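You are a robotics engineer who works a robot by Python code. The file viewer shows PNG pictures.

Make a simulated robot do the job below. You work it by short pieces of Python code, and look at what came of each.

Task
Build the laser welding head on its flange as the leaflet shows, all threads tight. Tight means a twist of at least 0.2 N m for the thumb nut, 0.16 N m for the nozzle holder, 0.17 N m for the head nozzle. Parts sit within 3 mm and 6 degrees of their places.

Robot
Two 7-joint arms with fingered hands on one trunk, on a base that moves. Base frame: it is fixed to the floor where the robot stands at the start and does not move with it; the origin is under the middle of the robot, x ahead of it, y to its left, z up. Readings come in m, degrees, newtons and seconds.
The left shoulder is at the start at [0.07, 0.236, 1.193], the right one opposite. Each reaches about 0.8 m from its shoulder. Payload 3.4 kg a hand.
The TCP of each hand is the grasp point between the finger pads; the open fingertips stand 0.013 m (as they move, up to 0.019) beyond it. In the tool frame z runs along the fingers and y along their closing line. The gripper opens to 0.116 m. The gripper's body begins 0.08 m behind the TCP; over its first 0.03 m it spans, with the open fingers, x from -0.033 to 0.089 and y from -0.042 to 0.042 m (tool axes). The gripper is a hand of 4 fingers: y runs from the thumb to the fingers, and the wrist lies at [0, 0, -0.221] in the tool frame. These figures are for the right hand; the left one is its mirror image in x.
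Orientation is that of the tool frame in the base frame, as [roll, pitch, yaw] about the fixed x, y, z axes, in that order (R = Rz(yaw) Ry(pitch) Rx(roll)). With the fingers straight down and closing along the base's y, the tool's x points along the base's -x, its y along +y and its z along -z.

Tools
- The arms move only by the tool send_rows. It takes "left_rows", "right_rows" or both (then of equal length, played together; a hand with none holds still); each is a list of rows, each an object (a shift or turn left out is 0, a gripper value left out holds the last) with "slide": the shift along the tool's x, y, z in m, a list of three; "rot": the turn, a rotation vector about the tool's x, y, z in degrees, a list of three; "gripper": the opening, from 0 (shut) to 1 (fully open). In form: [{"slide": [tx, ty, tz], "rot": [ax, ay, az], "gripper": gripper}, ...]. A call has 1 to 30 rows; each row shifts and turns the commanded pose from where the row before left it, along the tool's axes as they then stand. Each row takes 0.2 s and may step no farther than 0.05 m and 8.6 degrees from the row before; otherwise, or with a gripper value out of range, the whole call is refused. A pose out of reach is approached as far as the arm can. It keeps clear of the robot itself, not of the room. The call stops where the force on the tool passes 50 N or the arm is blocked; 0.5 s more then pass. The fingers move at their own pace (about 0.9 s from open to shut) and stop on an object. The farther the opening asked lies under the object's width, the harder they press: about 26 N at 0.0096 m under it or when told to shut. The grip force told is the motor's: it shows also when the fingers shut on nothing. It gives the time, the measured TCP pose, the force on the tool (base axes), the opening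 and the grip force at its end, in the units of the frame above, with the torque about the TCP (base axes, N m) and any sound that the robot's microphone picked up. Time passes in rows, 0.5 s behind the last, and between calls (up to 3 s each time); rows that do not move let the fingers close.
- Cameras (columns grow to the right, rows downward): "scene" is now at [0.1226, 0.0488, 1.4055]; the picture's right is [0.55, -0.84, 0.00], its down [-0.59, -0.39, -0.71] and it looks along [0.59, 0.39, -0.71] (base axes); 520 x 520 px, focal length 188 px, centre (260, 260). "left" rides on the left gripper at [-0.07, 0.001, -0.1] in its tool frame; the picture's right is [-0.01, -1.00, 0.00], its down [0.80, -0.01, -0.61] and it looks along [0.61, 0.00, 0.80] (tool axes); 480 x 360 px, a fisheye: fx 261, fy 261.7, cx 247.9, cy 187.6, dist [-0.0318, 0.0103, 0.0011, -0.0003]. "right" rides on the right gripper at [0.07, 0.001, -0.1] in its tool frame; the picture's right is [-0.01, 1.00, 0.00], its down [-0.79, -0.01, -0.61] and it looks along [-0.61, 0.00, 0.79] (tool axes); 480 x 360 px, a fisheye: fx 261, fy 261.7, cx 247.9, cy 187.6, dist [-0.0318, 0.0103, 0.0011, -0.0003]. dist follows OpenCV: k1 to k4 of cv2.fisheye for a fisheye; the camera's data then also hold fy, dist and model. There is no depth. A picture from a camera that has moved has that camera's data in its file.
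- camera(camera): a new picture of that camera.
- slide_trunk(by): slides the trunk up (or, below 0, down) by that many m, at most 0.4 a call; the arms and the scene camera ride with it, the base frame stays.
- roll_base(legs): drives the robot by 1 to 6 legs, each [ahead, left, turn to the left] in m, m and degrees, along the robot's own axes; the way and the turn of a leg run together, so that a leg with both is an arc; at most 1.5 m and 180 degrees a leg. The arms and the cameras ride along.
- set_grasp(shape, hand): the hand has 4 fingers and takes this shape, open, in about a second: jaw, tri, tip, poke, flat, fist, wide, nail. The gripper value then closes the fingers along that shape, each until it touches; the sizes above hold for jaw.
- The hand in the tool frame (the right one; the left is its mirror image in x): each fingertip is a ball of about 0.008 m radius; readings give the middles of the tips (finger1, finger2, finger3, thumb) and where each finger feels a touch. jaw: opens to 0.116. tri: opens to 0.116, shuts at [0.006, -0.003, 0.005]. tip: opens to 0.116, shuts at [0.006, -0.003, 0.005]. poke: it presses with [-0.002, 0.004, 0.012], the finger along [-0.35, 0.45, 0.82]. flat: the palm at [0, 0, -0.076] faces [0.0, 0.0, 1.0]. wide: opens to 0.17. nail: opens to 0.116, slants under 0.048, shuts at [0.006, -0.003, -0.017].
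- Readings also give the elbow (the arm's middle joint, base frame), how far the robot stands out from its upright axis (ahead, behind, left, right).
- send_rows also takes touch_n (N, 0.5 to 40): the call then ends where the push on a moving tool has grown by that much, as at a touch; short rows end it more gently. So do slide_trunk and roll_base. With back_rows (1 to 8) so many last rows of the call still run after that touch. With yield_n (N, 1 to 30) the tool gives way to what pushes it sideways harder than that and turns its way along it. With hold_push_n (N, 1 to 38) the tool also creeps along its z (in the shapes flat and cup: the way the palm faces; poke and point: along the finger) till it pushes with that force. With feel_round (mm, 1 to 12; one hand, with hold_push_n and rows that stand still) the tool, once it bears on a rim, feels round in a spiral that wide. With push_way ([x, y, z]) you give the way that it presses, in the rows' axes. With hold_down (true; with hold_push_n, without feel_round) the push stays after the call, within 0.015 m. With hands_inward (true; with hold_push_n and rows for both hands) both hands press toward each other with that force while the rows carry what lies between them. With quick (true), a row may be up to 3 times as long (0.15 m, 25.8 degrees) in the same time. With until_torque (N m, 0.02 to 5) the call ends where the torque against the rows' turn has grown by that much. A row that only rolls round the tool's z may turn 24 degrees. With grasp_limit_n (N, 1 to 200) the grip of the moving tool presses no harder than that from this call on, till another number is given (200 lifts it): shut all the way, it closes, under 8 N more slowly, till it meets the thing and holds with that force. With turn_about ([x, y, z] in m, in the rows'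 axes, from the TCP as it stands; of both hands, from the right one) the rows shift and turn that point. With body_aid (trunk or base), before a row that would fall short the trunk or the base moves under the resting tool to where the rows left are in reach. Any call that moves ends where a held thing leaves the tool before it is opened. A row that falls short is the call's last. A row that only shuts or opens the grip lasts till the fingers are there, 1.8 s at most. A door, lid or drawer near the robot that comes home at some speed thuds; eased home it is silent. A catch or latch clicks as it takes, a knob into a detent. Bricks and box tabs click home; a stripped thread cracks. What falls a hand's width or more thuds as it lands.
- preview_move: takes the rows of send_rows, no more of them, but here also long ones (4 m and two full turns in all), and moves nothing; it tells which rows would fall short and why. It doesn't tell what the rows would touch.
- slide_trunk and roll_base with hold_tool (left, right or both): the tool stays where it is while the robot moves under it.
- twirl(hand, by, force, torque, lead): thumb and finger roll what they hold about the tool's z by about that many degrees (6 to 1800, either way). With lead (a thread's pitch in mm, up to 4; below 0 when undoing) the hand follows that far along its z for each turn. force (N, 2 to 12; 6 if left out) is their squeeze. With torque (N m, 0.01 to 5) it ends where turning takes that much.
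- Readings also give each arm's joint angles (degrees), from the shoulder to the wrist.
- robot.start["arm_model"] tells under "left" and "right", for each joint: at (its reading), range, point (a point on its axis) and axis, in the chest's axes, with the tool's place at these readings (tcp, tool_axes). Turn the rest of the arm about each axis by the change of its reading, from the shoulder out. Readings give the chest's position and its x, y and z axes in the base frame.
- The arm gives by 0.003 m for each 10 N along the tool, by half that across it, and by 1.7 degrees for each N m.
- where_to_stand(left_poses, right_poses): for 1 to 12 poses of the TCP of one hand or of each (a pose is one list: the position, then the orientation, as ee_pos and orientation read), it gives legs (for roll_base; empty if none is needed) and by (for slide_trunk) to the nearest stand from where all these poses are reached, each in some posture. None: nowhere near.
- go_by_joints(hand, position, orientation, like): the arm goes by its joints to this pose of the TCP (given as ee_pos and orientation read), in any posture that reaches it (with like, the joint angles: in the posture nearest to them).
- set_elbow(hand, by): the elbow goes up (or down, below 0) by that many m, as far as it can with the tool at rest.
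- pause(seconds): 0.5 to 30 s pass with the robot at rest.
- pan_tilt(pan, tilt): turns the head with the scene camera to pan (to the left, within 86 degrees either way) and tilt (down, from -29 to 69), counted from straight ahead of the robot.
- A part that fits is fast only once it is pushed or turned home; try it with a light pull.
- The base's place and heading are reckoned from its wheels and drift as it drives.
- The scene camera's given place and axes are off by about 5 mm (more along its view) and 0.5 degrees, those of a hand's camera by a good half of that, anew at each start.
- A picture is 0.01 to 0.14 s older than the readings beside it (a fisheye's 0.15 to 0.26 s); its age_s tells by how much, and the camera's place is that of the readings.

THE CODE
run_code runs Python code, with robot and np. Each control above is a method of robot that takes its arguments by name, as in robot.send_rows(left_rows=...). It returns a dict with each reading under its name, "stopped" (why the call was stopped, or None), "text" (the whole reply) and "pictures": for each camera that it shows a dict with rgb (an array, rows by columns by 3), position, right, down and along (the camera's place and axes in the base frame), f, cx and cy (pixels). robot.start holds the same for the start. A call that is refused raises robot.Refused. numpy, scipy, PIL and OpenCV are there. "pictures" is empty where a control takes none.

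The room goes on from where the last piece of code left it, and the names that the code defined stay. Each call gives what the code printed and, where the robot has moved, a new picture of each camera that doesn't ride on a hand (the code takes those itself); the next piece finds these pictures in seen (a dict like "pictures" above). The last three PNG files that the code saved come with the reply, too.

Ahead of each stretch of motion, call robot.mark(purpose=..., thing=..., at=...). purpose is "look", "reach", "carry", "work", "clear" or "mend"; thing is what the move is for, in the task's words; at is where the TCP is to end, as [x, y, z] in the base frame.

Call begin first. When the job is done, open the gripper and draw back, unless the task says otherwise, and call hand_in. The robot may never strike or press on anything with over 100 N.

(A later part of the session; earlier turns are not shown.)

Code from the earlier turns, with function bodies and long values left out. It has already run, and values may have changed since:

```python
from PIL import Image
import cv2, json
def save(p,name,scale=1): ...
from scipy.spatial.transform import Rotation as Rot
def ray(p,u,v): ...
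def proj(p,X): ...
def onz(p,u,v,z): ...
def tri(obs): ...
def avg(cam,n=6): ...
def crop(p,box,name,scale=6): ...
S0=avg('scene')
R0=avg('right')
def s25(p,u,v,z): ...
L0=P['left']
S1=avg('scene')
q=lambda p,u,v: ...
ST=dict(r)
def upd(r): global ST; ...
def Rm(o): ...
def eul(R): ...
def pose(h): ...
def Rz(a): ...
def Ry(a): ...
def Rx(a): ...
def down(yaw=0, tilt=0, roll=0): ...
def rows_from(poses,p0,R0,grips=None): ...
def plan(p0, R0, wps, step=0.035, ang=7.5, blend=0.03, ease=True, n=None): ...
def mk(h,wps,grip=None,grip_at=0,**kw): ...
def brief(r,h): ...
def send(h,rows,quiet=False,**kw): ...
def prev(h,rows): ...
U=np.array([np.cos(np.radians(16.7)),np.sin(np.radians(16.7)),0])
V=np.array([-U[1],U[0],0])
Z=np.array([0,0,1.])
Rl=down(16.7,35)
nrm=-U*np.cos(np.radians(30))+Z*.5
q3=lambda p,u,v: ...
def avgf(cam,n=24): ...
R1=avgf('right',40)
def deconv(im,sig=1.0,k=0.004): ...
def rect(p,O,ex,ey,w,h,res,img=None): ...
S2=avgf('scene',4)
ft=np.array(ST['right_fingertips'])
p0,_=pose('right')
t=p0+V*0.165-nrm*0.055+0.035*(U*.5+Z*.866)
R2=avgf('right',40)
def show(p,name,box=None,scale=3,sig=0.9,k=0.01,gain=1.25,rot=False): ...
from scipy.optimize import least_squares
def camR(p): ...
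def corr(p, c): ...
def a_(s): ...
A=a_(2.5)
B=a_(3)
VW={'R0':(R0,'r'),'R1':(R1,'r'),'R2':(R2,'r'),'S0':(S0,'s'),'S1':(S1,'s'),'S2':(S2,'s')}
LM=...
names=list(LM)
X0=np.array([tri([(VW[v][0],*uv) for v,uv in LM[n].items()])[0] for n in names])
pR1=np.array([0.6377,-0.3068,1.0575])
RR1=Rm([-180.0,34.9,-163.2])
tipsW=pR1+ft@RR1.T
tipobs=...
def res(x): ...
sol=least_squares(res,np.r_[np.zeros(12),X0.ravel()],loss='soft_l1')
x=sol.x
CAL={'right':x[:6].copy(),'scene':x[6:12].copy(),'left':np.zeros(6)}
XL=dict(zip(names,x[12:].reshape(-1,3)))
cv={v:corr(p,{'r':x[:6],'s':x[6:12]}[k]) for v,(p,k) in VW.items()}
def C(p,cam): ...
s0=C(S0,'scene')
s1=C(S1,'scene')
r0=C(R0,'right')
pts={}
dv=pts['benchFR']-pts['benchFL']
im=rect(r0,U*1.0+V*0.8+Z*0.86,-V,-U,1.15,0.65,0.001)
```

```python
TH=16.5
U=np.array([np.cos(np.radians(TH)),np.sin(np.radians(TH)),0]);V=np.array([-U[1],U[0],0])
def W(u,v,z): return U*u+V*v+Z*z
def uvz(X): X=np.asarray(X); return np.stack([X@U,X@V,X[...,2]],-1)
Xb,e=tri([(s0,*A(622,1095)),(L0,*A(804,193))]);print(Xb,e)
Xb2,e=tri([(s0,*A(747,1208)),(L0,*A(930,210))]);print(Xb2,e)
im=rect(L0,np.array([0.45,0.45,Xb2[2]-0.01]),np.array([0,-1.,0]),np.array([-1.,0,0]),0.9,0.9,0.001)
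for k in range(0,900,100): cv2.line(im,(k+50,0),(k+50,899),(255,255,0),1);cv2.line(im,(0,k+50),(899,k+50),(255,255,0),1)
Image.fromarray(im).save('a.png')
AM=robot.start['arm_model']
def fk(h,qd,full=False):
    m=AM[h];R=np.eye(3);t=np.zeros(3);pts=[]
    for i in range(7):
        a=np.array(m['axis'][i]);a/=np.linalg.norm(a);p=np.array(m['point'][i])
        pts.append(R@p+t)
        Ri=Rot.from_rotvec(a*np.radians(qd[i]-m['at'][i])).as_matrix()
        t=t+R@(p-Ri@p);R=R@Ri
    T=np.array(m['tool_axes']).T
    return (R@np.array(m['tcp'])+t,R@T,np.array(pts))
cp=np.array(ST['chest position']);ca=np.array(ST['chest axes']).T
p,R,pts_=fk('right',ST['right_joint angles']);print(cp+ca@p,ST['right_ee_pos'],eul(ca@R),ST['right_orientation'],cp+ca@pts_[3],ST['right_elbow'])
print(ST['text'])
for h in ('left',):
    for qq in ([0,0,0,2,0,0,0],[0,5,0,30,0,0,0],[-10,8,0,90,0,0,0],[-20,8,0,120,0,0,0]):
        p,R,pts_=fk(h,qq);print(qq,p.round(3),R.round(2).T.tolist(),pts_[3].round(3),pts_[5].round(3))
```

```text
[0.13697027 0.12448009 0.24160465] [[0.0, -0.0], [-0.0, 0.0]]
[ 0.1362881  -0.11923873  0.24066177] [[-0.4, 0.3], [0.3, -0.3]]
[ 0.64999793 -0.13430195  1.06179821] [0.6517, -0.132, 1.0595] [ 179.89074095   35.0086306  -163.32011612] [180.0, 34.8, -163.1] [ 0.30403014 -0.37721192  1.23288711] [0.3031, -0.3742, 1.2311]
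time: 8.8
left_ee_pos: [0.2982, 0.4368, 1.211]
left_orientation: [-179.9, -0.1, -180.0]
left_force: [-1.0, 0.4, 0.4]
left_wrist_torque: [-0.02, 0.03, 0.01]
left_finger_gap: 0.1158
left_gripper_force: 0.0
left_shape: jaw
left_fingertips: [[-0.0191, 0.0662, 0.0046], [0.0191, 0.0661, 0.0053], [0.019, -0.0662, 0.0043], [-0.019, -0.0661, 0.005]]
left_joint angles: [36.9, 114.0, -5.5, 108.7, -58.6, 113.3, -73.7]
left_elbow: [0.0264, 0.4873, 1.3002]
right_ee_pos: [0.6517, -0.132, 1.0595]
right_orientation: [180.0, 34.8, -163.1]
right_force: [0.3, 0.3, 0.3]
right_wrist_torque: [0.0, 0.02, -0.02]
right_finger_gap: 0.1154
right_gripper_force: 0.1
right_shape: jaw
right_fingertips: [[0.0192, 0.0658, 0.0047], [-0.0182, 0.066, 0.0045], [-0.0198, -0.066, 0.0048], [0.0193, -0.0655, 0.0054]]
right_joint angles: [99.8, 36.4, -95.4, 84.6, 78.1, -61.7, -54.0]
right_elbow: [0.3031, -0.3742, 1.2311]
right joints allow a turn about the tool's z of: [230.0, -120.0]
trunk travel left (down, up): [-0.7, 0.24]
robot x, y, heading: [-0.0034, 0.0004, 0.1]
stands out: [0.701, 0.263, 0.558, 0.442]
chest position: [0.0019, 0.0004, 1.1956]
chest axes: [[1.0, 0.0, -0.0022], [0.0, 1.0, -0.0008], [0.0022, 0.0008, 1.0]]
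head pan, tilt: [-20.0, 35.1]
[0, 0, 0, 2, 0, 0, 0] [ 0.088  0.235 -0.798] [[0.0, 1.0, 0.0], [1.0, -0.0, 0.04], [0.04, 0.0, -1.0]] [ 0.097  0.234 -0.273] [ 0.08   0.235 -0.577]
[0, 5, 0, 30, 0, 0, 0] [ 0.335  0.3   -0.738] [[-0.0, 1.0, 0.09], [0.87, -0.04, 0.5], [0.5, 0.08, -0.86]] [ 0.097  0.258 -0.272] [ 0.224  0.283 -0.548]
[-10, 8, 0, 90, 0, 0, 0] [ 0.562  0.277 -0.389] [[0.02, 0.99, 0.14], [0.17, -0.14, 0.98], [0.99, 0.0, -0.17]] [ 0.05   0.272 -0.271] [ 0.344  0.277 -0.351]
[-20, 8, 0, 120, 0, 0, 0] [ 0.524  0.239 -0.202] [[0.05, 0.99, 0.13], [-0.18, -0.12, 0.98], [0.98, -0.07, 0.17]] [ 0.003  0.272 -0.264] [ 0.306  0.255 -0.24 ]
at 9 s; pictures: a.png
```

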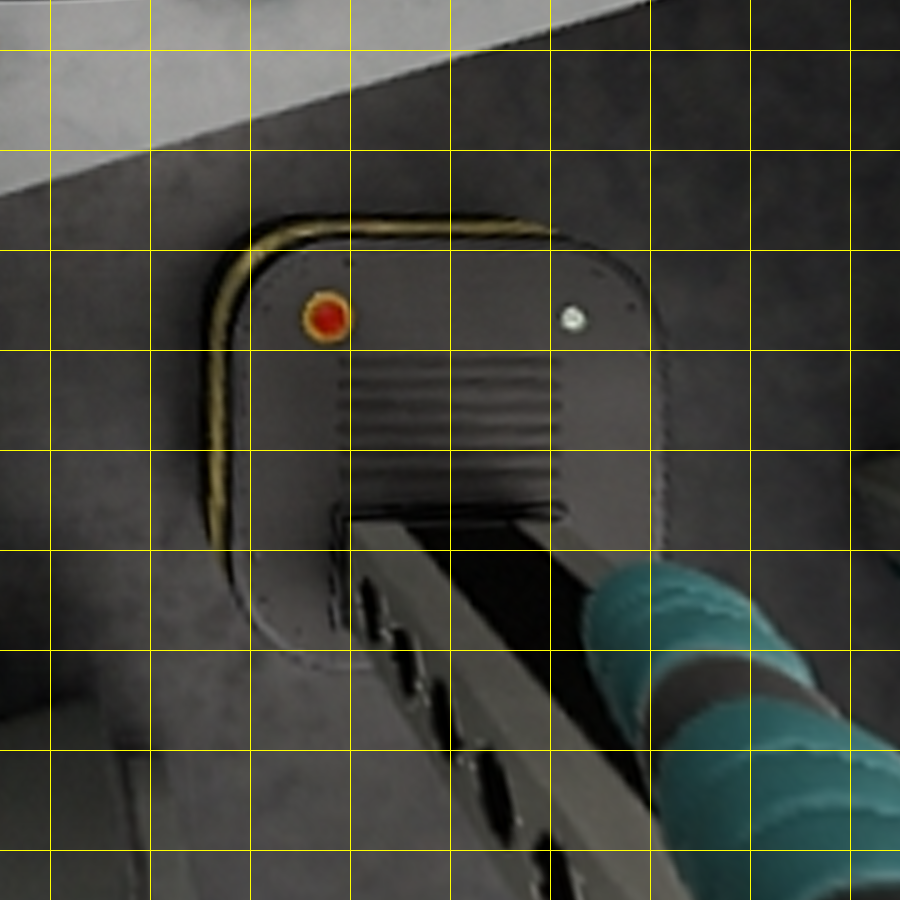

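```python
def fkf(h,qd):
    m=AMn[h];R=np.eye(3);t=np.zeros(3);pts=[];axs=[]
    for i in range(7):
        a=m['axis'][i];p=m['point'][i]
        pts.append(R@p+t);axs.append(R@a)
        Ri=cv2.Rodrigues(a*np.radians(qd[i]-m['at'][i]))[0]
        t=t+R@(p-Ri@p);R=R@Ri
    return R@m['tcp']+t,R@m['T'],np.array(pts),np.array(axs)
AMn={h:{'axis':np.array(AM[h]['axis'])/np.linalg.norm(AM[h]['axis'],axis=1)[:,None],'point':np.array(AM[h]['point']),'at':np.array(AM[h]['at']),'tcp':np.array(AM[h]['tcp']),'T':np.array(AM[h]['tool_axes']).T,'range':np.array(AM[h]['range'])} for h in ('left','right')}
def ik(h,p,R,q0,it=80,null=0.3):
    qd=np.array(q0,float);rg=AMn[h]['range'];mid=rg.mean(1);hw=(rg[:,1]-rg[:,0])/2
    for k in range(it):
        pp,RR,pts,axs=fkf(h,qd)
        e=np.r_[p-pp,0.25*cv2.Rodrigues(R@RR.T)[0].ravel()]
        J=np.vstack([np.cross(axs,pp-pts).T,0.25*axs.T])
        Ji=J.T@np.linalg.inv(J@J.T+1e-4*np.eye(6))
        g=-((qd-mid)/hw)**5*null*(k<it-10)
        dq=Ji@e+(np.eye(7)-Ji@J)@g
        dq*=min(1,0.3/np.abs(dq).max()) if np.abs(dq).max()>0 else 1
        qd=np.clip(qd+np.degrees(dq),rg[:,0],rg[:,1])
    return qd,np.linalg.norm(e),np.min(np.minimum(qd-rg[:,0],rg[:,1]-qd)),pts
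TG={'flange':(0.69,0.575,0.91,90),'flangeHi':(0.69,0.575,1.10,90),'socket':(0.755,0.575,1.10,90),'greenP':(0.665,0.52,0.91,90),'arm':(0.82,0.18,1.02,90),'wheel':(0.82,0.08,0.9,90),'fitG':(0.715,0.185,0.89,90),'gold':(0.563,0.168,0.88,90),'goldHi':(0.563,0.168,1.0,90),'wash':(0.558,0.067,0.86,90),'plate':(0.547,-0.107,0.87,110),'black':(0.655,-0.12,0.88,70),'green':(0.724,-0.16,0.87,90),'disc':(0.834,-0.116,0.87,90)}
for (ub,vb,hd,zc) in [(0.135,0.245,60,1.19),(0.135,0.29,45,1.19),(0.135,0.265,52,1.19),(0.135,0.33,35,1.19),(0.15,0.19,75,1.19)]:
    Rb=Rz(TH+hd);pb=W(ub,vb,zc);q0=np.array([60,30,-60,70,60,-80,0.]);print('stand',ub,vb,hd)
    for n,(u,v,z,yw) in TG.items():
        qd,e,mg,pts=ik('right',Rb.T@(W(u,v,z)-pb),Rb.T@down(TH+yw),q0);q0=qd
        print('  ',n,qd.round(0),round(e,4),round(mg),uvz(pb+Rb@pts[3]).round(2))
```

```text
stand 0.135 0.245 60
   flange [ 80.  46. -85.  70.  84. -86. -96.] 0.0 29 [0.63 0.28 1.16]
   flangeHi [ 109.   43.  -97.   65.  100. -101.  -98.] 0.0 14 [0.62 0.28 1.26]
   socket [ 105.   36.  -93.   41.   94. -103. -114.] 0.0 12 [0.61 0.32 1.25]
   greenP [ 79.  59. -86.  91.  84. -85. -88.] 0.0 30 [0.65 0.22 1.16]
   arm [  53.  113.  -59.   90.  104.  -87. -139.] 0.0 28 [0.57 0.   1.25]
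   wheel [  71.  117.  -94.   86.  100.  -70. -153.] 0.0 19 [ 0.55 -0.03  1.22]
   fitG [  52.  121.  -82.  118.   96.  -59. -124.] 0.0 26 [ 0.55 -0.02  1.26]
   gold [  32.  139.  -85.  144.   79.  -37. -102.] 0.0574 0 [ 0.5  -0.    1.35]
   goldHi [  89.  147.  -80.  144.   99.  -94. -117.] 0.0499 0 [ 0.42 -0.09  1.2 ]
   wash [  4. 142. -94. 142.  50.  -1. -83.] 0.0 2 [0.53 0.08 1.39]
   plate [ -16.  125. -115.  117.   70.   39. -132.] 0.0 22 [0.6  0.09 1.32]
   black [ -21.  123. -105.   98.   53.   43.  -63.] 0.0 24 [0.61 0.1  1.31]
   green [ -20.  111. -106.   72.   46.   52.  -69.] 0.0 36 [0.61 0.07 1.26]
   disc [-12. 102. -93.  44.  17.  60. -39.] 0.0 42 [0.61 0.05 1.22]
stand 0.135 0.29 45
   flange [  82.   26.  -87.   59.   84.  -86. -102.] 0.0 29 [0.6  0.29 1.16]
   flangeHi [ 106.   22.  -94.   52.  100. -101. -105.] 0.0 14 [0.59 0.3  1.26]
   socket [ 101.    9.  -81.   18.   83. -104. -126.] 0.0067 11 [0.53 0.37 1.25]
   greenP [ 82.  40. -90.  82.  85. -85. -93.] 0.0 30 [0.62 0.22 1.16]
   arm [  81.   87.  -71.   83.   88. -100. -140.] 0.0 15 [0.57 0.01 1.19]
   wheel [  52.   97.  -70.   79.   98.  -74. -154.] 0.0 18 [ 0.55 -0.03  1.2 ]
   fitG [  39.  103.  -60.  112.   92.  -67. -124.] 0.0 32 [ 0.53 -0.03  1.23]
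   gold [  35.  123.  -72.  144.   80.  -51. -104.] 0.0107 0 [ 0.48 -0.05  1.3 ]
   goldHi [  71.  131.  -68.  144.  102.  -83. -116.] 0.0332 0 [ 0.41 -0.09  1.25]
   wash [  23.  136.  -84.  140.   86.  -27. -126.] 0.0 4 [ 0.46 -0.03  1.35]
   plate [  66.  147. -111.  117.   96.  -53. -172.] 0.0917 0 [ 0.33 -0.09  1.27]
   black [  74.  136. -104.   96.  100.  -64. -158.] 0.0 11 [ 0.38 -0.1   1.23]
   green [  96.  123. -109.   70.   92.  -75. -172.] 0.0695 0 [ 0.44 -0.09  1.17]
   disc [  49.   91.  -84.   34.  120.  -71. -172.] 0.107 0 [ 0.56 -0.01  1.17]
stand 0.135 0.265 52
   flange [ 82.  34. -86.  63.  84. -86. -99.] 0.0 29 [0.62 0.28 1.16]
   flangeHi [ 107.   31.  -96.   57.  100. -101. -101.] 0.0 14 [0.6  0.29 1.26]
   socket [ 103.   19.  -87.   24.   88. -104. -122.] 0.0 11 [0.57 0.34 1.25]
   greenP [ 81.  48. -88.  85.  85. -85. -90.] 0.0 30 [0.63 0.22 1.16]
   arm [  50.  100.  -47.   87.   96.  -93. -138.] 0.0 22 [ 0.58 -0.    1.22]
   wheel [  60.  107.  -82.   83.  101.  -70. -153.] 0.0 19 [ 0.55 -0.03  1.22]
   fitG [  46.  111.  -71.  115.   94.  -63. -123.] 0.0 29 [ 0.54 -0.03  1.25]
   gold [  37.  130.  -79.  144.   79.  -46. -102.] 0.0356 0 [ 0.49 -0.04  1.32]
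   goldHi [  79.  140.  -74.  144.  101.  -86. -115.] 0.0529 0 [ 0.41 -0.1   1.23]
   wash [   3.  141.  -83.  142.   85.   -8. -117.] 0.0 2 [0.51 0.05 1.38]
   plate [  59.  147. -117.  120.  100.  -45. -172.] 0.0987 0 [ 0.38 -0.08  1.29]
   black [  70.  144. -107.   98.  103.  -59. -159.] 0.0 3 [ 0.39 -0.1   1.25]
   green [  94.  133. -108.   73.   92.  -75. -172.] 0.068 0 [ 0.44 -0.09  1.17]
   disc [ 112.  107. -122.   42.   94.  -78. -172.] 0.0838 0 [ 0.55 -0.03  1.15]
stand 0.135 0.33 35
   flange [  82.   15.  -87.   52.   83.  -86. -108.] 0.0 29 [0.57 0.29 1.15]
   flangeHi [ 105.   11.  -92.   44.   99. -101. -111.] 0.0 14 [0.56 0.31 1.26]
   socket [ 102.   -3.  -83.   10.   85. -102. -132.] 0.0203 8 [0.55 0.33 1.25]
   greenP [ 140.  -23.  -82.    2.   81.  -93. -172.] 0.6347 0 [0.37 0.37 1.38]
   arm [ 169.  -23.  -86.    2.   78.  -91. -172.] 0.9073 0 [0.29 0.31 1.43]
   wheel [ 170.  -23.  -84.    2.   80.  -90. -172.] 1.0562 0 [0.28 0.3  1.43]
   fitG [ 170.  -23.  -83.    2.   81.  -92. -172.] 0.9786 0 [0.28 0.3  1.43]
   gold [ 170.  -23.  -83.    2.   80.  -96. -172.] 0.9442 0 [0.28 0.3  1.43]
   goldHi [ 170.  -23.  -86.    2.   77. -104. -172.] 0.8045 0 [0.28 0.3  1.43]
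   wash [ 165.  -23.  -96.    2.   67.  -94. -172.] 0.9881 0 [0.3  0.32 1.42]
   plate [ 153.  -23.  -83.    2.   80.  -69. -172.] 1.1389 0 [0.34 0.35 1.4 ]
   black [ 170.  -23.  -54.    2.  108.  -95. -172.] 1.2281 0 [0.27 0.29 1.43]
   green [ 170.  -23.  -61.    2.  100. -115. -172.] 1.1348 0 [0.28 0.3  1.43]
   disc [ 170.  -23.  -82.    2.   79. -114. -172.] 1.0716 0 [0.28 0.3  1.43]
stand 0.15 0.19 75
   flange [ 76.  64. -80.  78.  84. -86. -90.] 0.0 29 [0.66 0.27 1.16]
   flangeHi [ 111.   60.  -97.   73.   97. -104.  -92.] 0.0 11 [0.65 0.28 1.25]
   socket [ 109.   56.  -96.   55.   93. -104. -106.] 0.0 11 [0.64 0.3  1.25]
   greenP [ 71.  75. -78.  97.  84. -84. -84.] 0.0 31 [0.67 0.22 1.16]
   arm [  70.  131.  -76.   97.  103.  -87. -137.] 0.0 16 [ 0.58 -0.01  1.25]
   wheel [  76.  136. -101.   92.  100.  -69. -152.] 0.0 11 [ 0.56 -0.03  1.23]
   fitG [  52.  137.  -93.  123.   99.  -51. -123.] 0.0 10 [0.56 0.   1.3 ]
   gold [  7. 147. -88. 144.  59. -10. -72.] 0.0894 0 [0.56 0.12 1.4 ]
   goldHi [-10. 147. -86. 144.  26.  23. -34.] 0.1392 0 [0.58 0.19 1.4 ]
   wash [  17.  145. -119.  144.   -2.   -3.  -36.] 0.0071 0 [0.55 0.07 1.39]
   plate [   2.  116. -145.  117.   78.   47. -140.] 0.0 2 [0.63 0.1  1.3 ]
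   black [ -34.  108. -117.  100.   78.   60.  -78.] 0.0 30 [0.66 0.15 1.25]
   green [ -38.   97. -117.   76.   78.   67.  -83.] 0.0 28 [0.66 0.12 1.2 ]
   disc [ -35.   95. -113.   52.   66.   68.  -58.] 0.0 31 [0.66 0.11 1.19]
at 9 s; pictures: none, as the robot has not moved
```

```python
pl,Rl_=pose('left');pr,Rr_=pose('right')
lp=plan(pl,Rl_,[(np.array([0.22,0.42,1.0]),down(0)),(np.array([0.17,0.37,0.72]),down(0)),(np.array([0.13,0.29,0.42]),down(0))],step=0.042,blend=0.12)
n=len(lp);print(n)
rp=plan(pr,Rr_,[(np.array([0.43,-0.27,1.08]),down(12))],n=n)
lrows=rows_from(lp,pl,Rl_);rrows=rows_from(rp,pr,Rr_)
lrows[3]['gripper']=0.15
out=robot.preview_move(left_rows=lrows,right_rows=rrows);print(out)
qd=np.array(ST['left_joint angles'])
for p,R in lp:
    qd,e,mg,pts=ik('left',p-np.array([0,0,1.195]),R,qd,it=25,null=0.1);print(p.round(2),qd.round(),round(e,3),(pts[3]+[0,0,1.195]).round(2))
```

```text
22
{'stopped': None, 'text': 'left hand would fall short: row 7, 8, 9, 10 (row 7: joint 4 at its end (1 is at the shoulder); short by 0.021 m and 0.0 degrees; another posture of the arm reaches the last pose; with body_aid the robot looks for a place from which the rows are in reach)\nleft fingertips at the last pose, as now bent (base frame): [[0.15, 0.355, 0.415], [0.112, 0.355, 0.415], [0.112, 0.223, 0.415], [0.15, 0.223, 0.415]]\nright fingertips at the last pose, as now bent (base frame): [[0.398, -0.208, 1.074], [0.435, -0.2, 1.075], [0.462, -0.329, 1.074], [0.425, -0.337, 1.074]]', 'left hand would fall short': 'row 7, 8, 9, 10 (row 7: joint 4 at its end (1 is at the shoulder); short by 0.021 m and 0.0 degrees; another posture of the arm reaches the last pose; with body_aid the robot looks for a place from which the rows are in reach)', 'left fingertips at the last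 pose, as now bent (base frame)': [[0.15, 0.355, 0.415], [0.112, 0.355, 0.415], [0.112, 0.223, 0.415], [0.15, 0.223, 0.415]], 'right fingertips at the last pose, as now bent (base frame)': [[0.398, -0.208, 1.074], [0.435, -0.2, 1.075], [0.462, -0.329, 1.074], [0.425, -0.337, 1.074]], 'pictures': {}}
[0.29 0.44 1.19] [ 37. 125. -15. 112. -53. 102. -81.] 0.0 [-0.    0.46  1.33]
[0.28 0.43 1.15] [ 43. 128. -26. 120. -55.  96. -81.] 0.0 [-0.02  0.46  1.33]
[0.26 0.43 1.12] [ 50. 129. -36. 127. -58.  91. -80.] 0.0 [-0.04  0.46  1.32]
[0.25 0.43 1.08] [ 55. 131. -45. 133. -63.  86. -80.] 0.0 [-0.05  0.45  1.31]
[0.24 0.42 1.04] [ 58. 132. -55. 138. -68.  82. -79.] 0.0 [-0.06  0.45  1.3 ]
[0.23 0.42 1.  ] [ 59. 133. -64. 142. -75.  76. -78.] 0.0 [-0.07  0.45  1.29]
[0.22 0.41 0.97] [ 58. 133. -72. 144. -82.  69. -76.] 0.004 [-0.07  0.45  1.29]
[0.21 0.41 0.93] [ 53. 131. -79. 144. -91.  61. -73.] 0.014 [-0.05  0.46  1.29]
[0.2  0.4  0.89] [  47.  126.  -83.  144. -100.   54.  -66.] 0.011 [-0.03  0.47  1.29]
[0.19 0.39 0.85] [  41.  120.  -87.  143. -111.   47.  -58.] 0.0 [-0.01  0.48  1.28]
[0.19 0.39 0.81] [  35.  113.  -90.  140. -122.   43.  -49.] 0.0 [0.02 0.5  1.26]
[0.18 0.38 0.77] [  31.  105.  -92.  135. -132.   41.  -40.] 0.0 [0.04 0.51 1.23]
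[0.17 0.37 0.73] [  26.   97.  -93.  130. -141.   39.  -32.] 0.0 [0.06 0.51 1.2 ]
[0.17 0.36 0.69] [  20.   90.  -91.  124. -148.   38.  -26.] 0.0 [0.08 0.51 1.17]
[0.16 0.35 0.65] [  14.   82.  -88.  116. -153.   38.  -23.] 0.0 [0.09 0.5  1.13]
[0.16 0.34 0.62] [   7.   74.  -83.  109. -156.   37.  -22.] 0.0 [0.08 0.49 1.09]
[0.15 0.33 0.58] [   2.   66.  -78.  100. -158.   36.  -23.] 0.0 [0.08 0.47 1.06]
[0.15 0.32 0.54] [  -2.   58.  -73.   90. -159.   34.  -27.] 0.0 [0.07 0.45 1.03]
[0.14 0.31 0.5 ] [  -4.   49.  -70.   78. -159.   31.  -31.] 0.0 [0.06 0.42 1.  ]
[0.14 0.3  0.46] [  -4.   39.  -69.   64. -159.   27.  -35.] 0.0 [0.06 0.39 0.97]
[0.13 0.29 0.43] [  -2.   31.  -69.   50. -157.   21.  -40.] 0.0 [0.07 0.35 0.95]
[0.13 0.29 0.42] [  -1.   26.  -71.   41. -153.   18.  -43.] 0.0 [0.07 0.33 0.94]
at 9 s; pictures: scene
```

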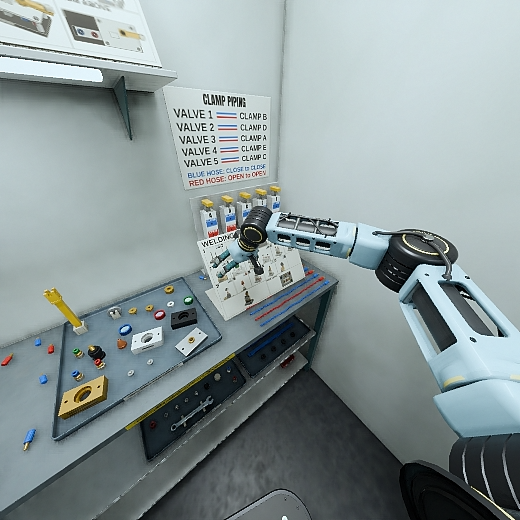

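```python
lp=plan(pl,Rl_,[(np.array([0.24,0.47,0.98]),down(0)),(np.array([0.17,0.41,0.72]),down(0)),(np.array([0.08,0.275,0.41]),down(0))],step=0.042,blend=0.12)
n=len(lp)
rp=plan(pr,Rr_,[(np.array([0.43,-0.27,1.08]),down(12))],n=n)
lrows=rows_from(lp,pl,Rl_);rrows=rows_from(rp,pr,Rr_)
lrows[3]['gripper']=0.15
out=robot.preview_move(left_rows=lrows,right_rows=rrows);print(out['text'])
if 'every row is in reach' in out['text']:
    robot.mark(purpose='clear',thing='leaflet (arms drawn in before driving)',at=[0.43,-0.27,1.08])
    r=upd(robot.send_rows(left_rows=lrows,right_rows=rrows));print(r['text'])
    R3=avgf('right',16);ST3=dict(ST);show(R3,'a.png',gain=1.1)
```

```text
left hand would fall short: row 21, 22 (row 21: joint 5 at its end (1 is at the shoulder); short by 0.041 m and 0.0 degrees; another posture of the arm reaches the last pose; with body_aid the robot looks for a place from which the rows are in reach)
left fingertips at the last pose, as now bent (base frame): [[0.1, 0.34, 0.405], [0.062, 0.34, 0.405], [0.062, 0.208, 0.405], [0.1, 0.208, 0.405]]
right fingertips at the last pose, as now bent (base frame): [[0.398, -0.208, 1.074], [0.435, -0.2, 1.075], [0.462, -0.329, 1.075], [0.425, -0.337, 1.074]]
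at 9 s; pictures: scene
```

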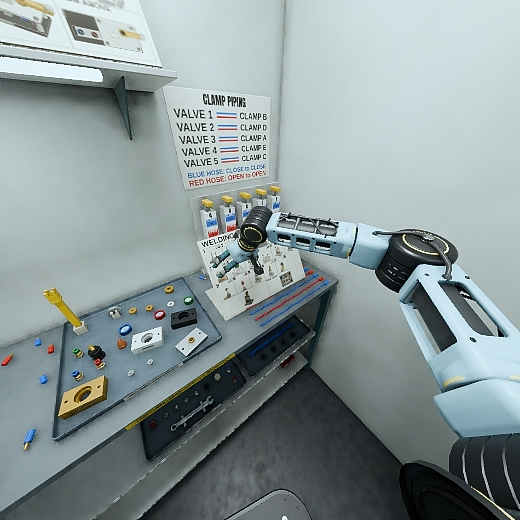

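```python
for endp,endR in [([0.14,0.265,0.42],down(0,12)),([0.16,0.265,0.43],down(0,20)),([0.13,0.29,0.42],down(0))]:
    lp=plan(pl,Rl_,[(np.array([0.24,0.47,0.98]),down(0)),(np.array([0.19,0.39,0.72]),down(0)),(np.array(endp),endR)],step=0.042,blend=0.12)
    n=len(lp)
    rp=plan(pr,Rr_,[(np.array([0.43,-0.27,1.08]),down(12))],n=n)
    lrows=rows_from(lp,pl,Rl_);rrows=rows_from(rp,pr,Rr_)
    lrows[3]['gripper']=0.15
    out=robot.preview_move(left_rows=lrows,right_rows=rrows);print(out['text'][:200])
    if 'every row is in reach' in out['text']:
        robot.mark(purpose='clear',thing='leaflet (arms drawn in before driving)',at=[0.43,-0.27,1.08])
        r=upd(robot.send_rows(left_rows=lrows,right_rows=rrows));print(r['text'])
        R3=avgf('right',16);ST3=dict(ST);show(R3,'a.png',gain=1.1)
        break
```

```text
left hand would fall short: row 18, 19, 20, 21, 22 (row 18: joint 5 at its end (1 is at the shoulder); short by 0.014 m and 1.0 degrees; another posture of the arm reaches the last pose; with body_aid
every row is in reach
left fingertips at the last pose, as now bent (base frame): [[0.181, 0.33, 0.432], [0.145, 0.33, 0.419], [0.145, 0.198, 0.419], [0.181, 0.198, 0.432]]
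right fingertips at the las
time: 15.3
left_ee_pos: [0.1607, 0.2632, 0.4305]
left_orientation: [180.0, 20.0, -179.8]
left_force: [-0.4, 0.9, -0.5]
left_wrist_torque: [0.02, -0.02, 0.0]
left_finger_gap: 0.0162
left_gripper_force: 0.1
left_shape: jaw
left_fingertips: [[-0.0189, 0.0169, 0.005], [0.0193, 0.0162, 0.0055], [0.0203, -0.0168, 0.0049], [-0.0192, -0.0169, 0.0045]]
left_joint angles: [-21.6, 4.2, -2.7, 44.0, -148.8, 2.5, -116.2]
left_elbow: [-0.0041, 0.2546, 0.9296]
right_ee_pos: [0.4314, -0.2683, 1.0795]
right_orientation: [179.9, 0.4, -168.4]
right_force: [-0.2, 0.4, 0.6]
right_wrist_torque: [-0.05, 0.0, 0.01]
right_finger_gap: 0.1154
right_gripper_force: 0.1
right_shape: jaw
right_fingertips: [[0.0192, 0.0658, 0.0047], [-0.0182, 0.066, 0.0045], [-0.0198, -0.066, 0.0048], [0.0193, -0.0655, 0.0054]]
right_joint angles: [110.7, 64.0, -94.5, 110.9, 103.2, -99.6, -53.9]
right_elbow: [0.2066, -0.4714, 1.2438]
left joints allow a turn about the tool's z of: [70.0, -140.0]
right joints allow a turn about the tool's z of: [230.0, -110.0]
trunk travel left (down, up): [-0.7, 0.24]
robot x, y, heading: [-0.0034, 0.0004, 0.1]
stands out: [0.48, 0.263, 0.319, 0.536]
chest position: [0.0018, -0.0008, 1.1933]
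chest axes: [[1.0, 0.0, -0.0012], [0.0, 1.0, 0.0006], [0.0012, -0.0006, 1.0]]
head pan, tilt: [-20.0, 35.1]
at 15 s; pictures: scene, a.png
```

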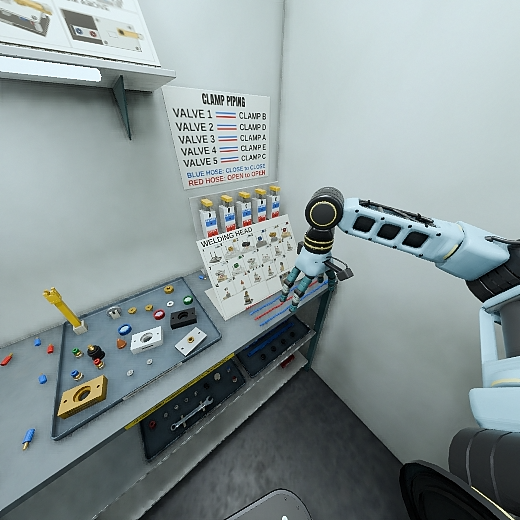

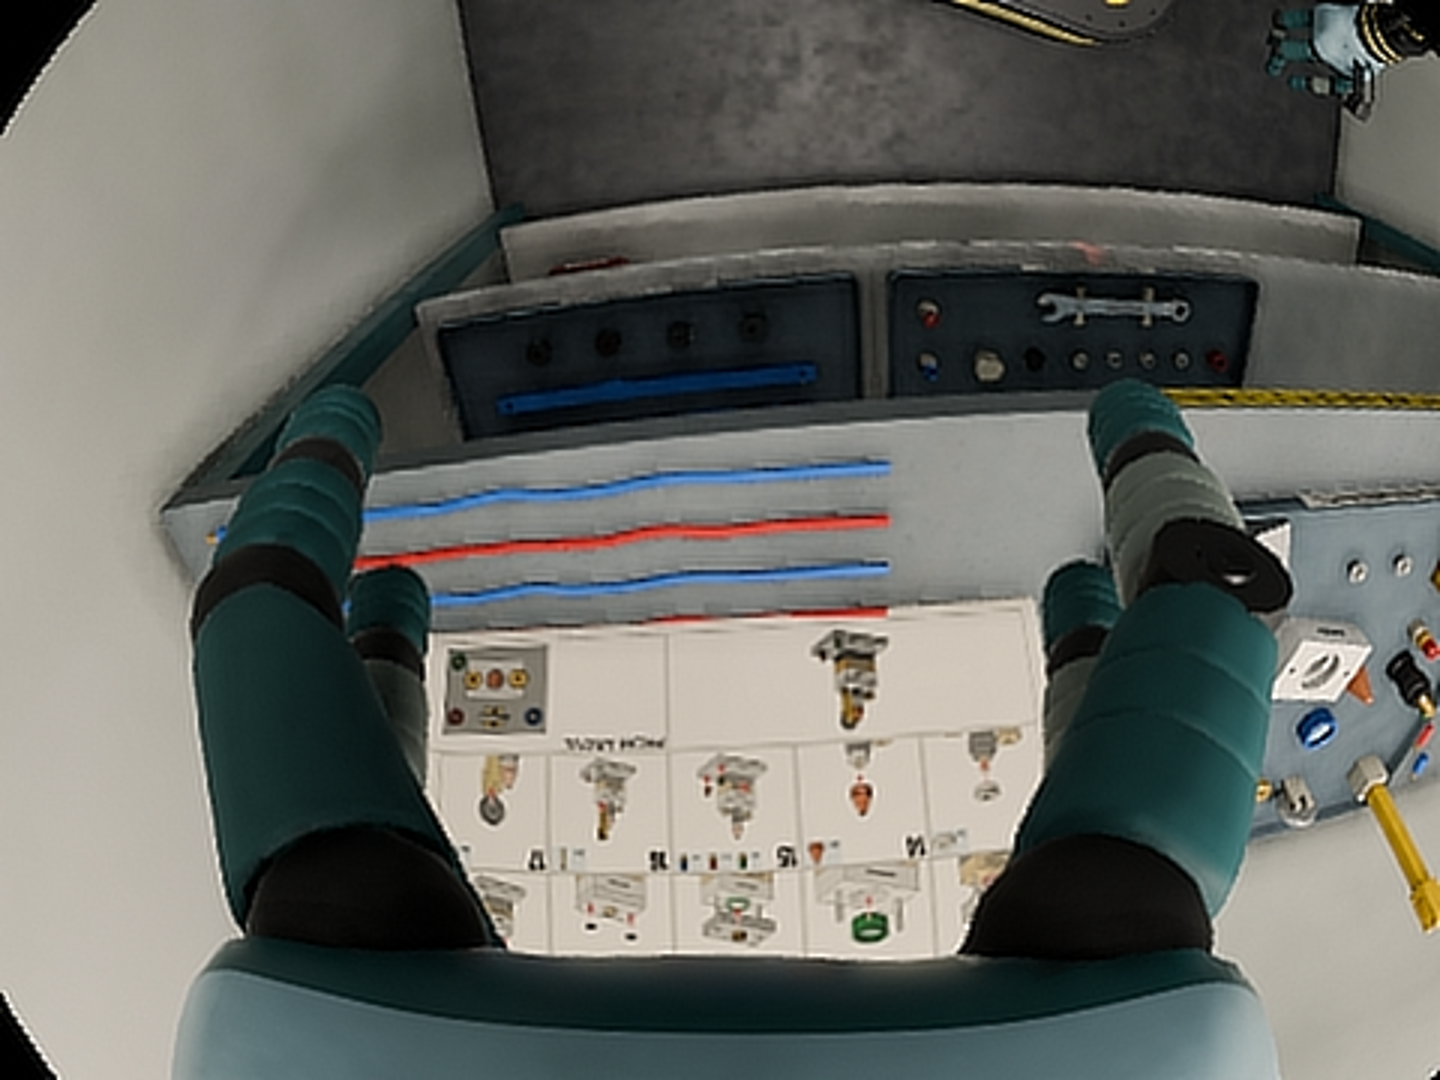

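```python
robot.mark(purpose='reach',thing='working stand between tray and flange',at=W(0.61,0.41,1.08).round(3).tolist())
r=upd(robot.roll_base(legs=[[0,0,66.4],[0.287,0.074,0]]));print(r['text'])
r=upd(robot.pan_tilt(pan=-50,tilt=50))
S4=avgf('scene',6);R4=avgf('right',30);ST4=dict(ST)
show(S4,'a.png',sig=0,gain=1,scale=2.5);show(R4,'b.png',gain=1.1)
```

```text
time: 20.7
left_ee_pos: [-0.1343, 0.5437, 0.4288]
left_orientation: [-179.9, 20.1, -113.1]
left_force: [-0.4, 0.8, 0.7]
left_wrist_torque: [-0.02, 0.03, 0.0]
left_finger_gap: 0.0162
left_gripper_force: 0.0
left_shape: jaw
left_fingertips: [[-0.0189, 0.0169, 0.005], [0.0193, 0.0162, 0.0055], [0.0203, -0.0168, 0.0049], [-0.0192, -0.0169, 0.0045]]
left_joint angles: [-21.6, 4.2, -2.7, 44.0, -148.8, 2.5, -116.2]
left_elbow: [-0.1915, 0.387, 0.927]
right_ee_pos: [0.4608, 0.5828, 1.078]
right_orientation: [179.9, 0.2, -101.6]
right_force: [-0.1, -0.5, -0.2]
right_wrist_torque: [0.03, -0.03, -0.01]
right_finger_gap: 0.1154
right_gripper_force: 0.1
right_shape: jaw
right_fingertips: [[0.0192, 0.0658, 0.0047], [-0.0182, 0.066, 0.0045], [-0.0198, -0.066, 0.0048], [0.0193, -0.0655, 0.0054]]
right_joint angles: [110.7, 64.0, -94.5, 110.9, 103.3, -99.6, -53.9]
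right_elbow: [0.5597, 0.2975, 1.2438]
trunk travel left (down, up): [-0.7, 0.24]
robot x, y, heading: [0.0421, 0.2891, 66.8]
stands out: [0.481, 0.263, 0.319, 0.536]
chest position: [0.0458, 0.293, 1.1936]
chest axes: [[0.3936, 0.9193, -0.0021], [-0.9193, 0.3936, 0.0004], [0.0012, 0.0017, 1.0]]
head pan, tilt: [-20.0, 35.1]
at 22 s; pictures: scene, a.png, b.png
```

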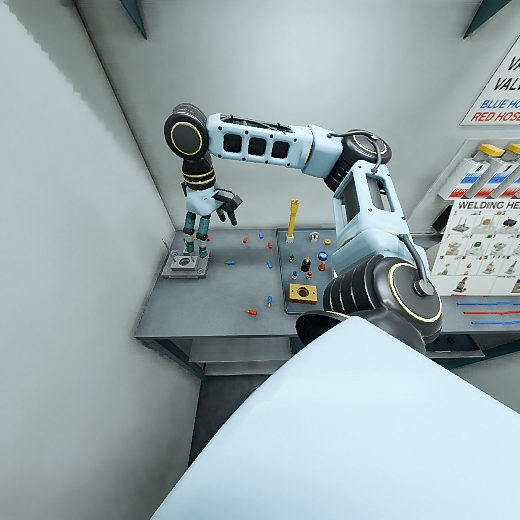

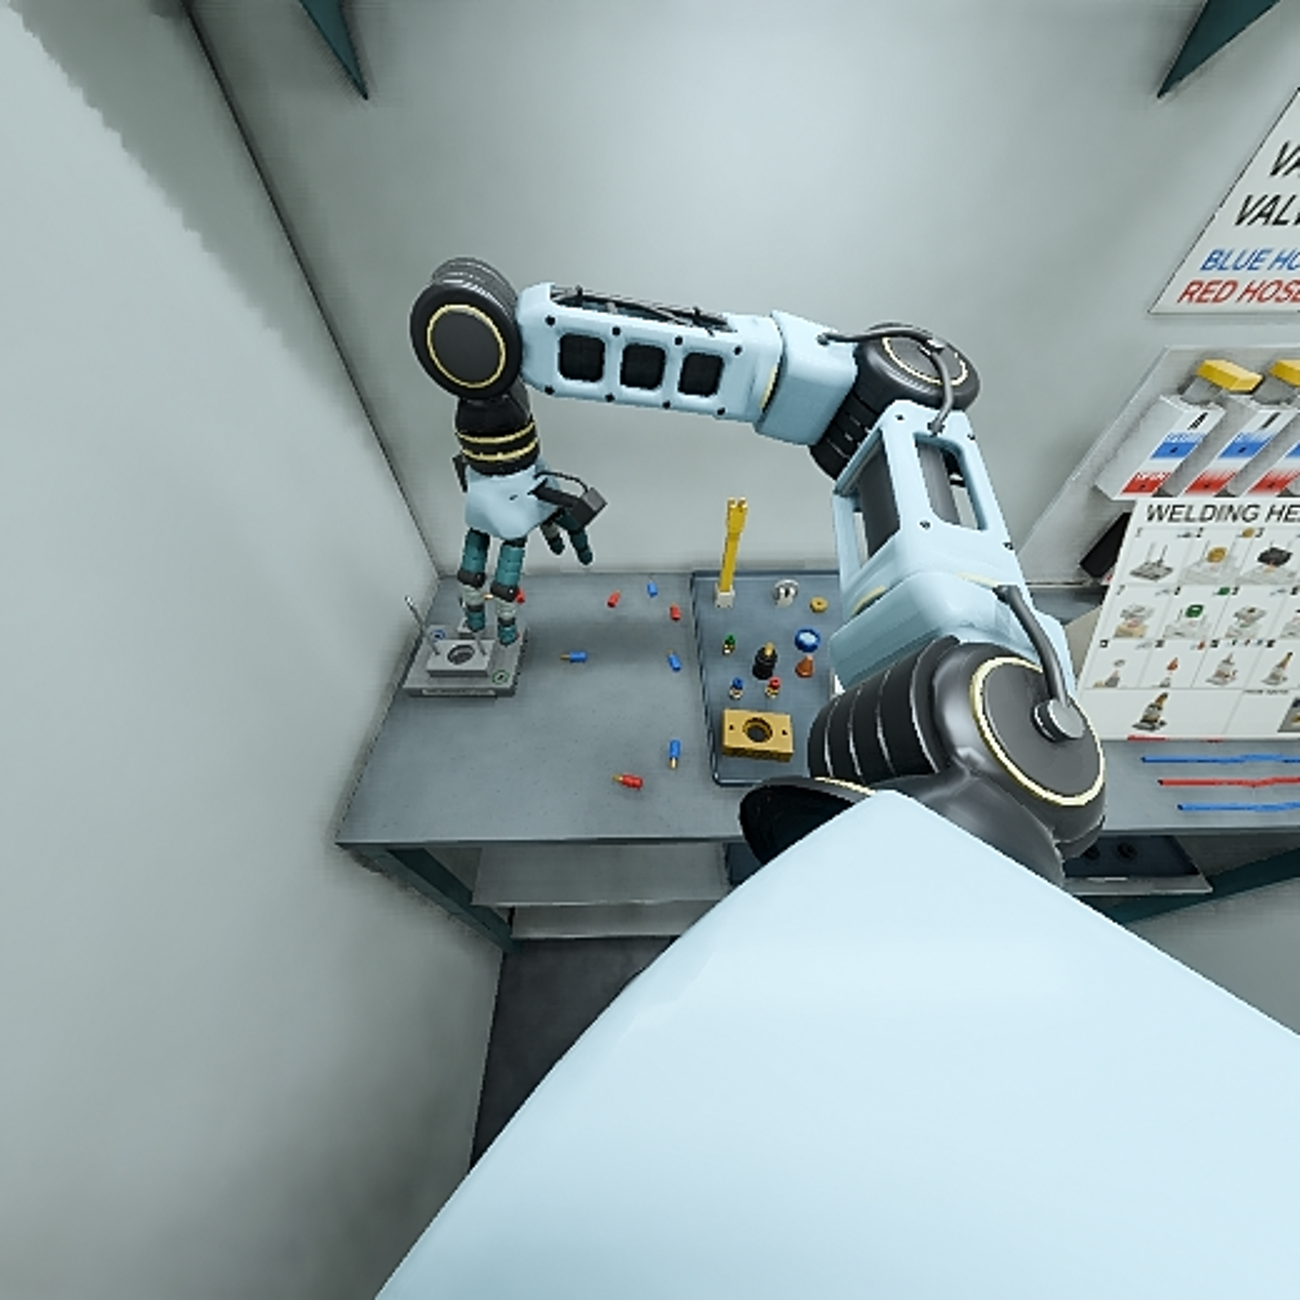

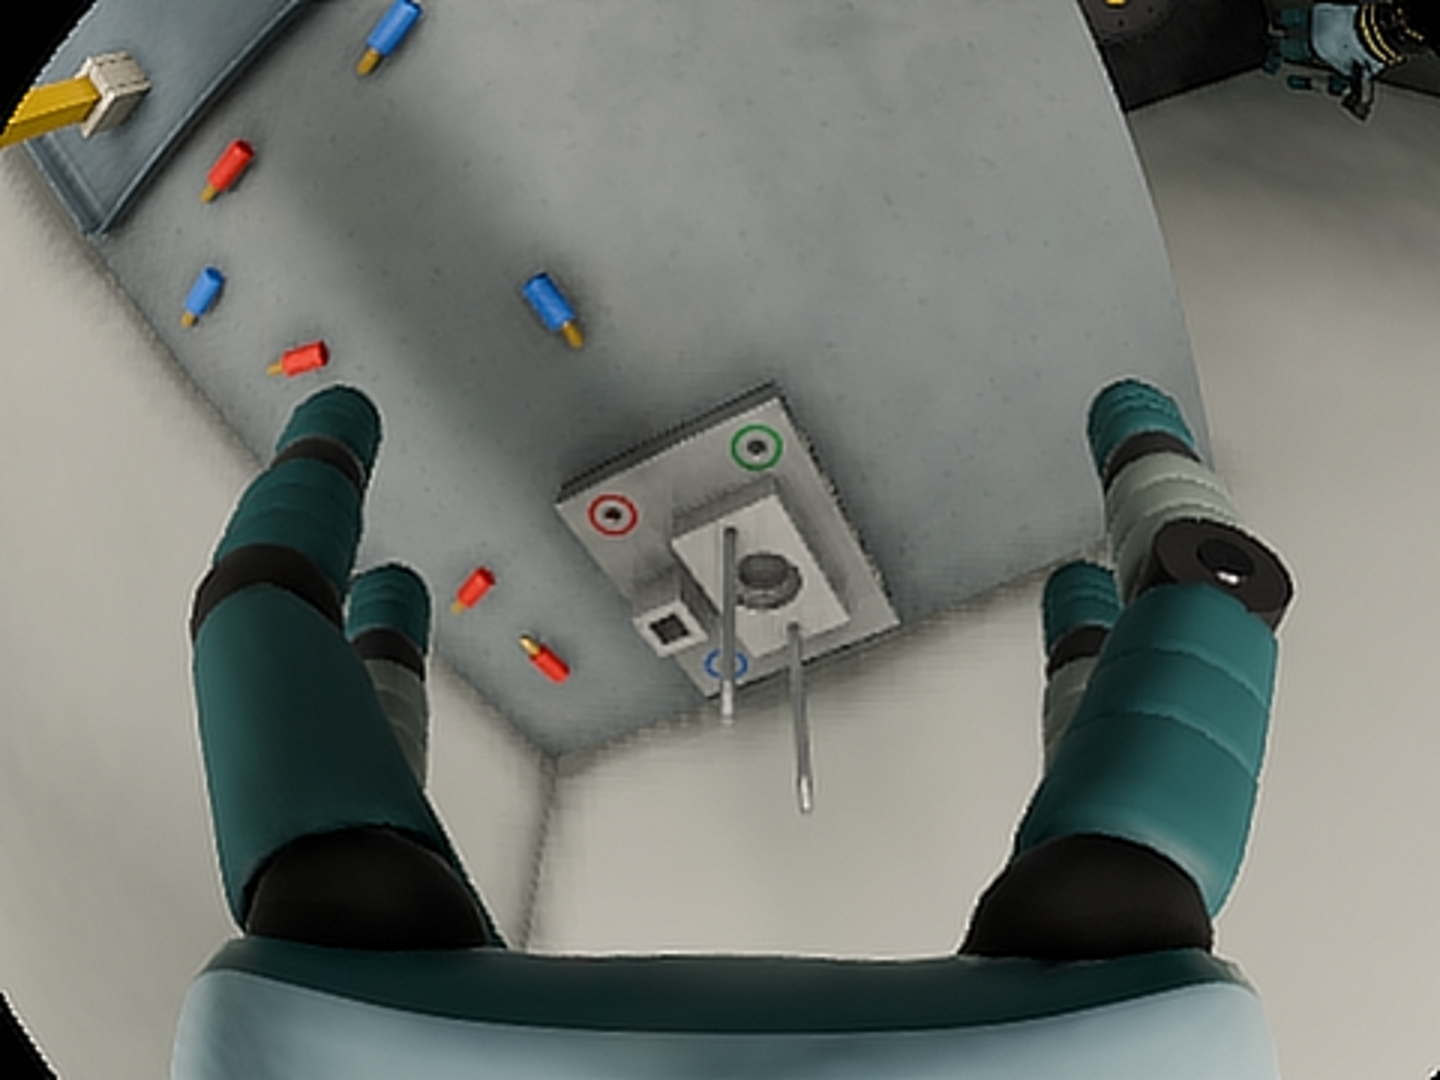

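```python
from PIL import ImageDraw
def zoom(p,box,name,scale=8,sig=0.9,k=0.01,gain=1.1,tick=10,pts=None,curves=None,gamma=1.0):
    d=deconv(p['f32'],sig,k) if sig else p['f32']
    d=np.clip(255*(np.clip(d*gain,0,255)/255)**gamma,0,255).astype(np.uint8)
    im=Image.fromarray(d).crop(box); im=im.resize((im.width*scale,im.height*scale),Image.BICUBIC)
    dr=ImageDraw.Draw(im)
    f=lambda u,v:((u-box[0]+.5)*scale,(v-box[1]+.5)*scale)
    if tick:
        for u in range((box[0]//tick+1)*tick,box[2],tick):
            x,_=f(u,0);dr.line([x,0,x,8],fill=(255,255,0));dr.text((x+2,6),str(u),fill=(255,255,0))
        for v in range((box[1]//tick+1)*tick,box[3],tick):
            _,y=f(0,v);dr.line([0,y,8,y],fill=(255,255,0));dr.text((10,y-5),str(v),fill=(255,255,0))
    if pts is not None:
        for u,v in pts:
            x,y=f(u,v);dr.line([x-5,y,x+5,y],fill=(255,0,255));dr.line([x,y-5,x,y+5],fill=(255,0,255))
    if curves is not None:
        for c in curves: dr.line([f(u,v) for u,v in c],fill=(255,0,255),width=1)
    im.save(name)
    return lambda x,y:(box[0]+x/scale-.5,box[1]+y/scale-.5)
za=zoom(R4,(175,120,315,280),'a.png',8)
zb=zoom(S4,(150,225,225,290),'b.png',16,sig=0,gain=1.2)
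```

```text
at 22 s; pictures: a.png, b.png
```

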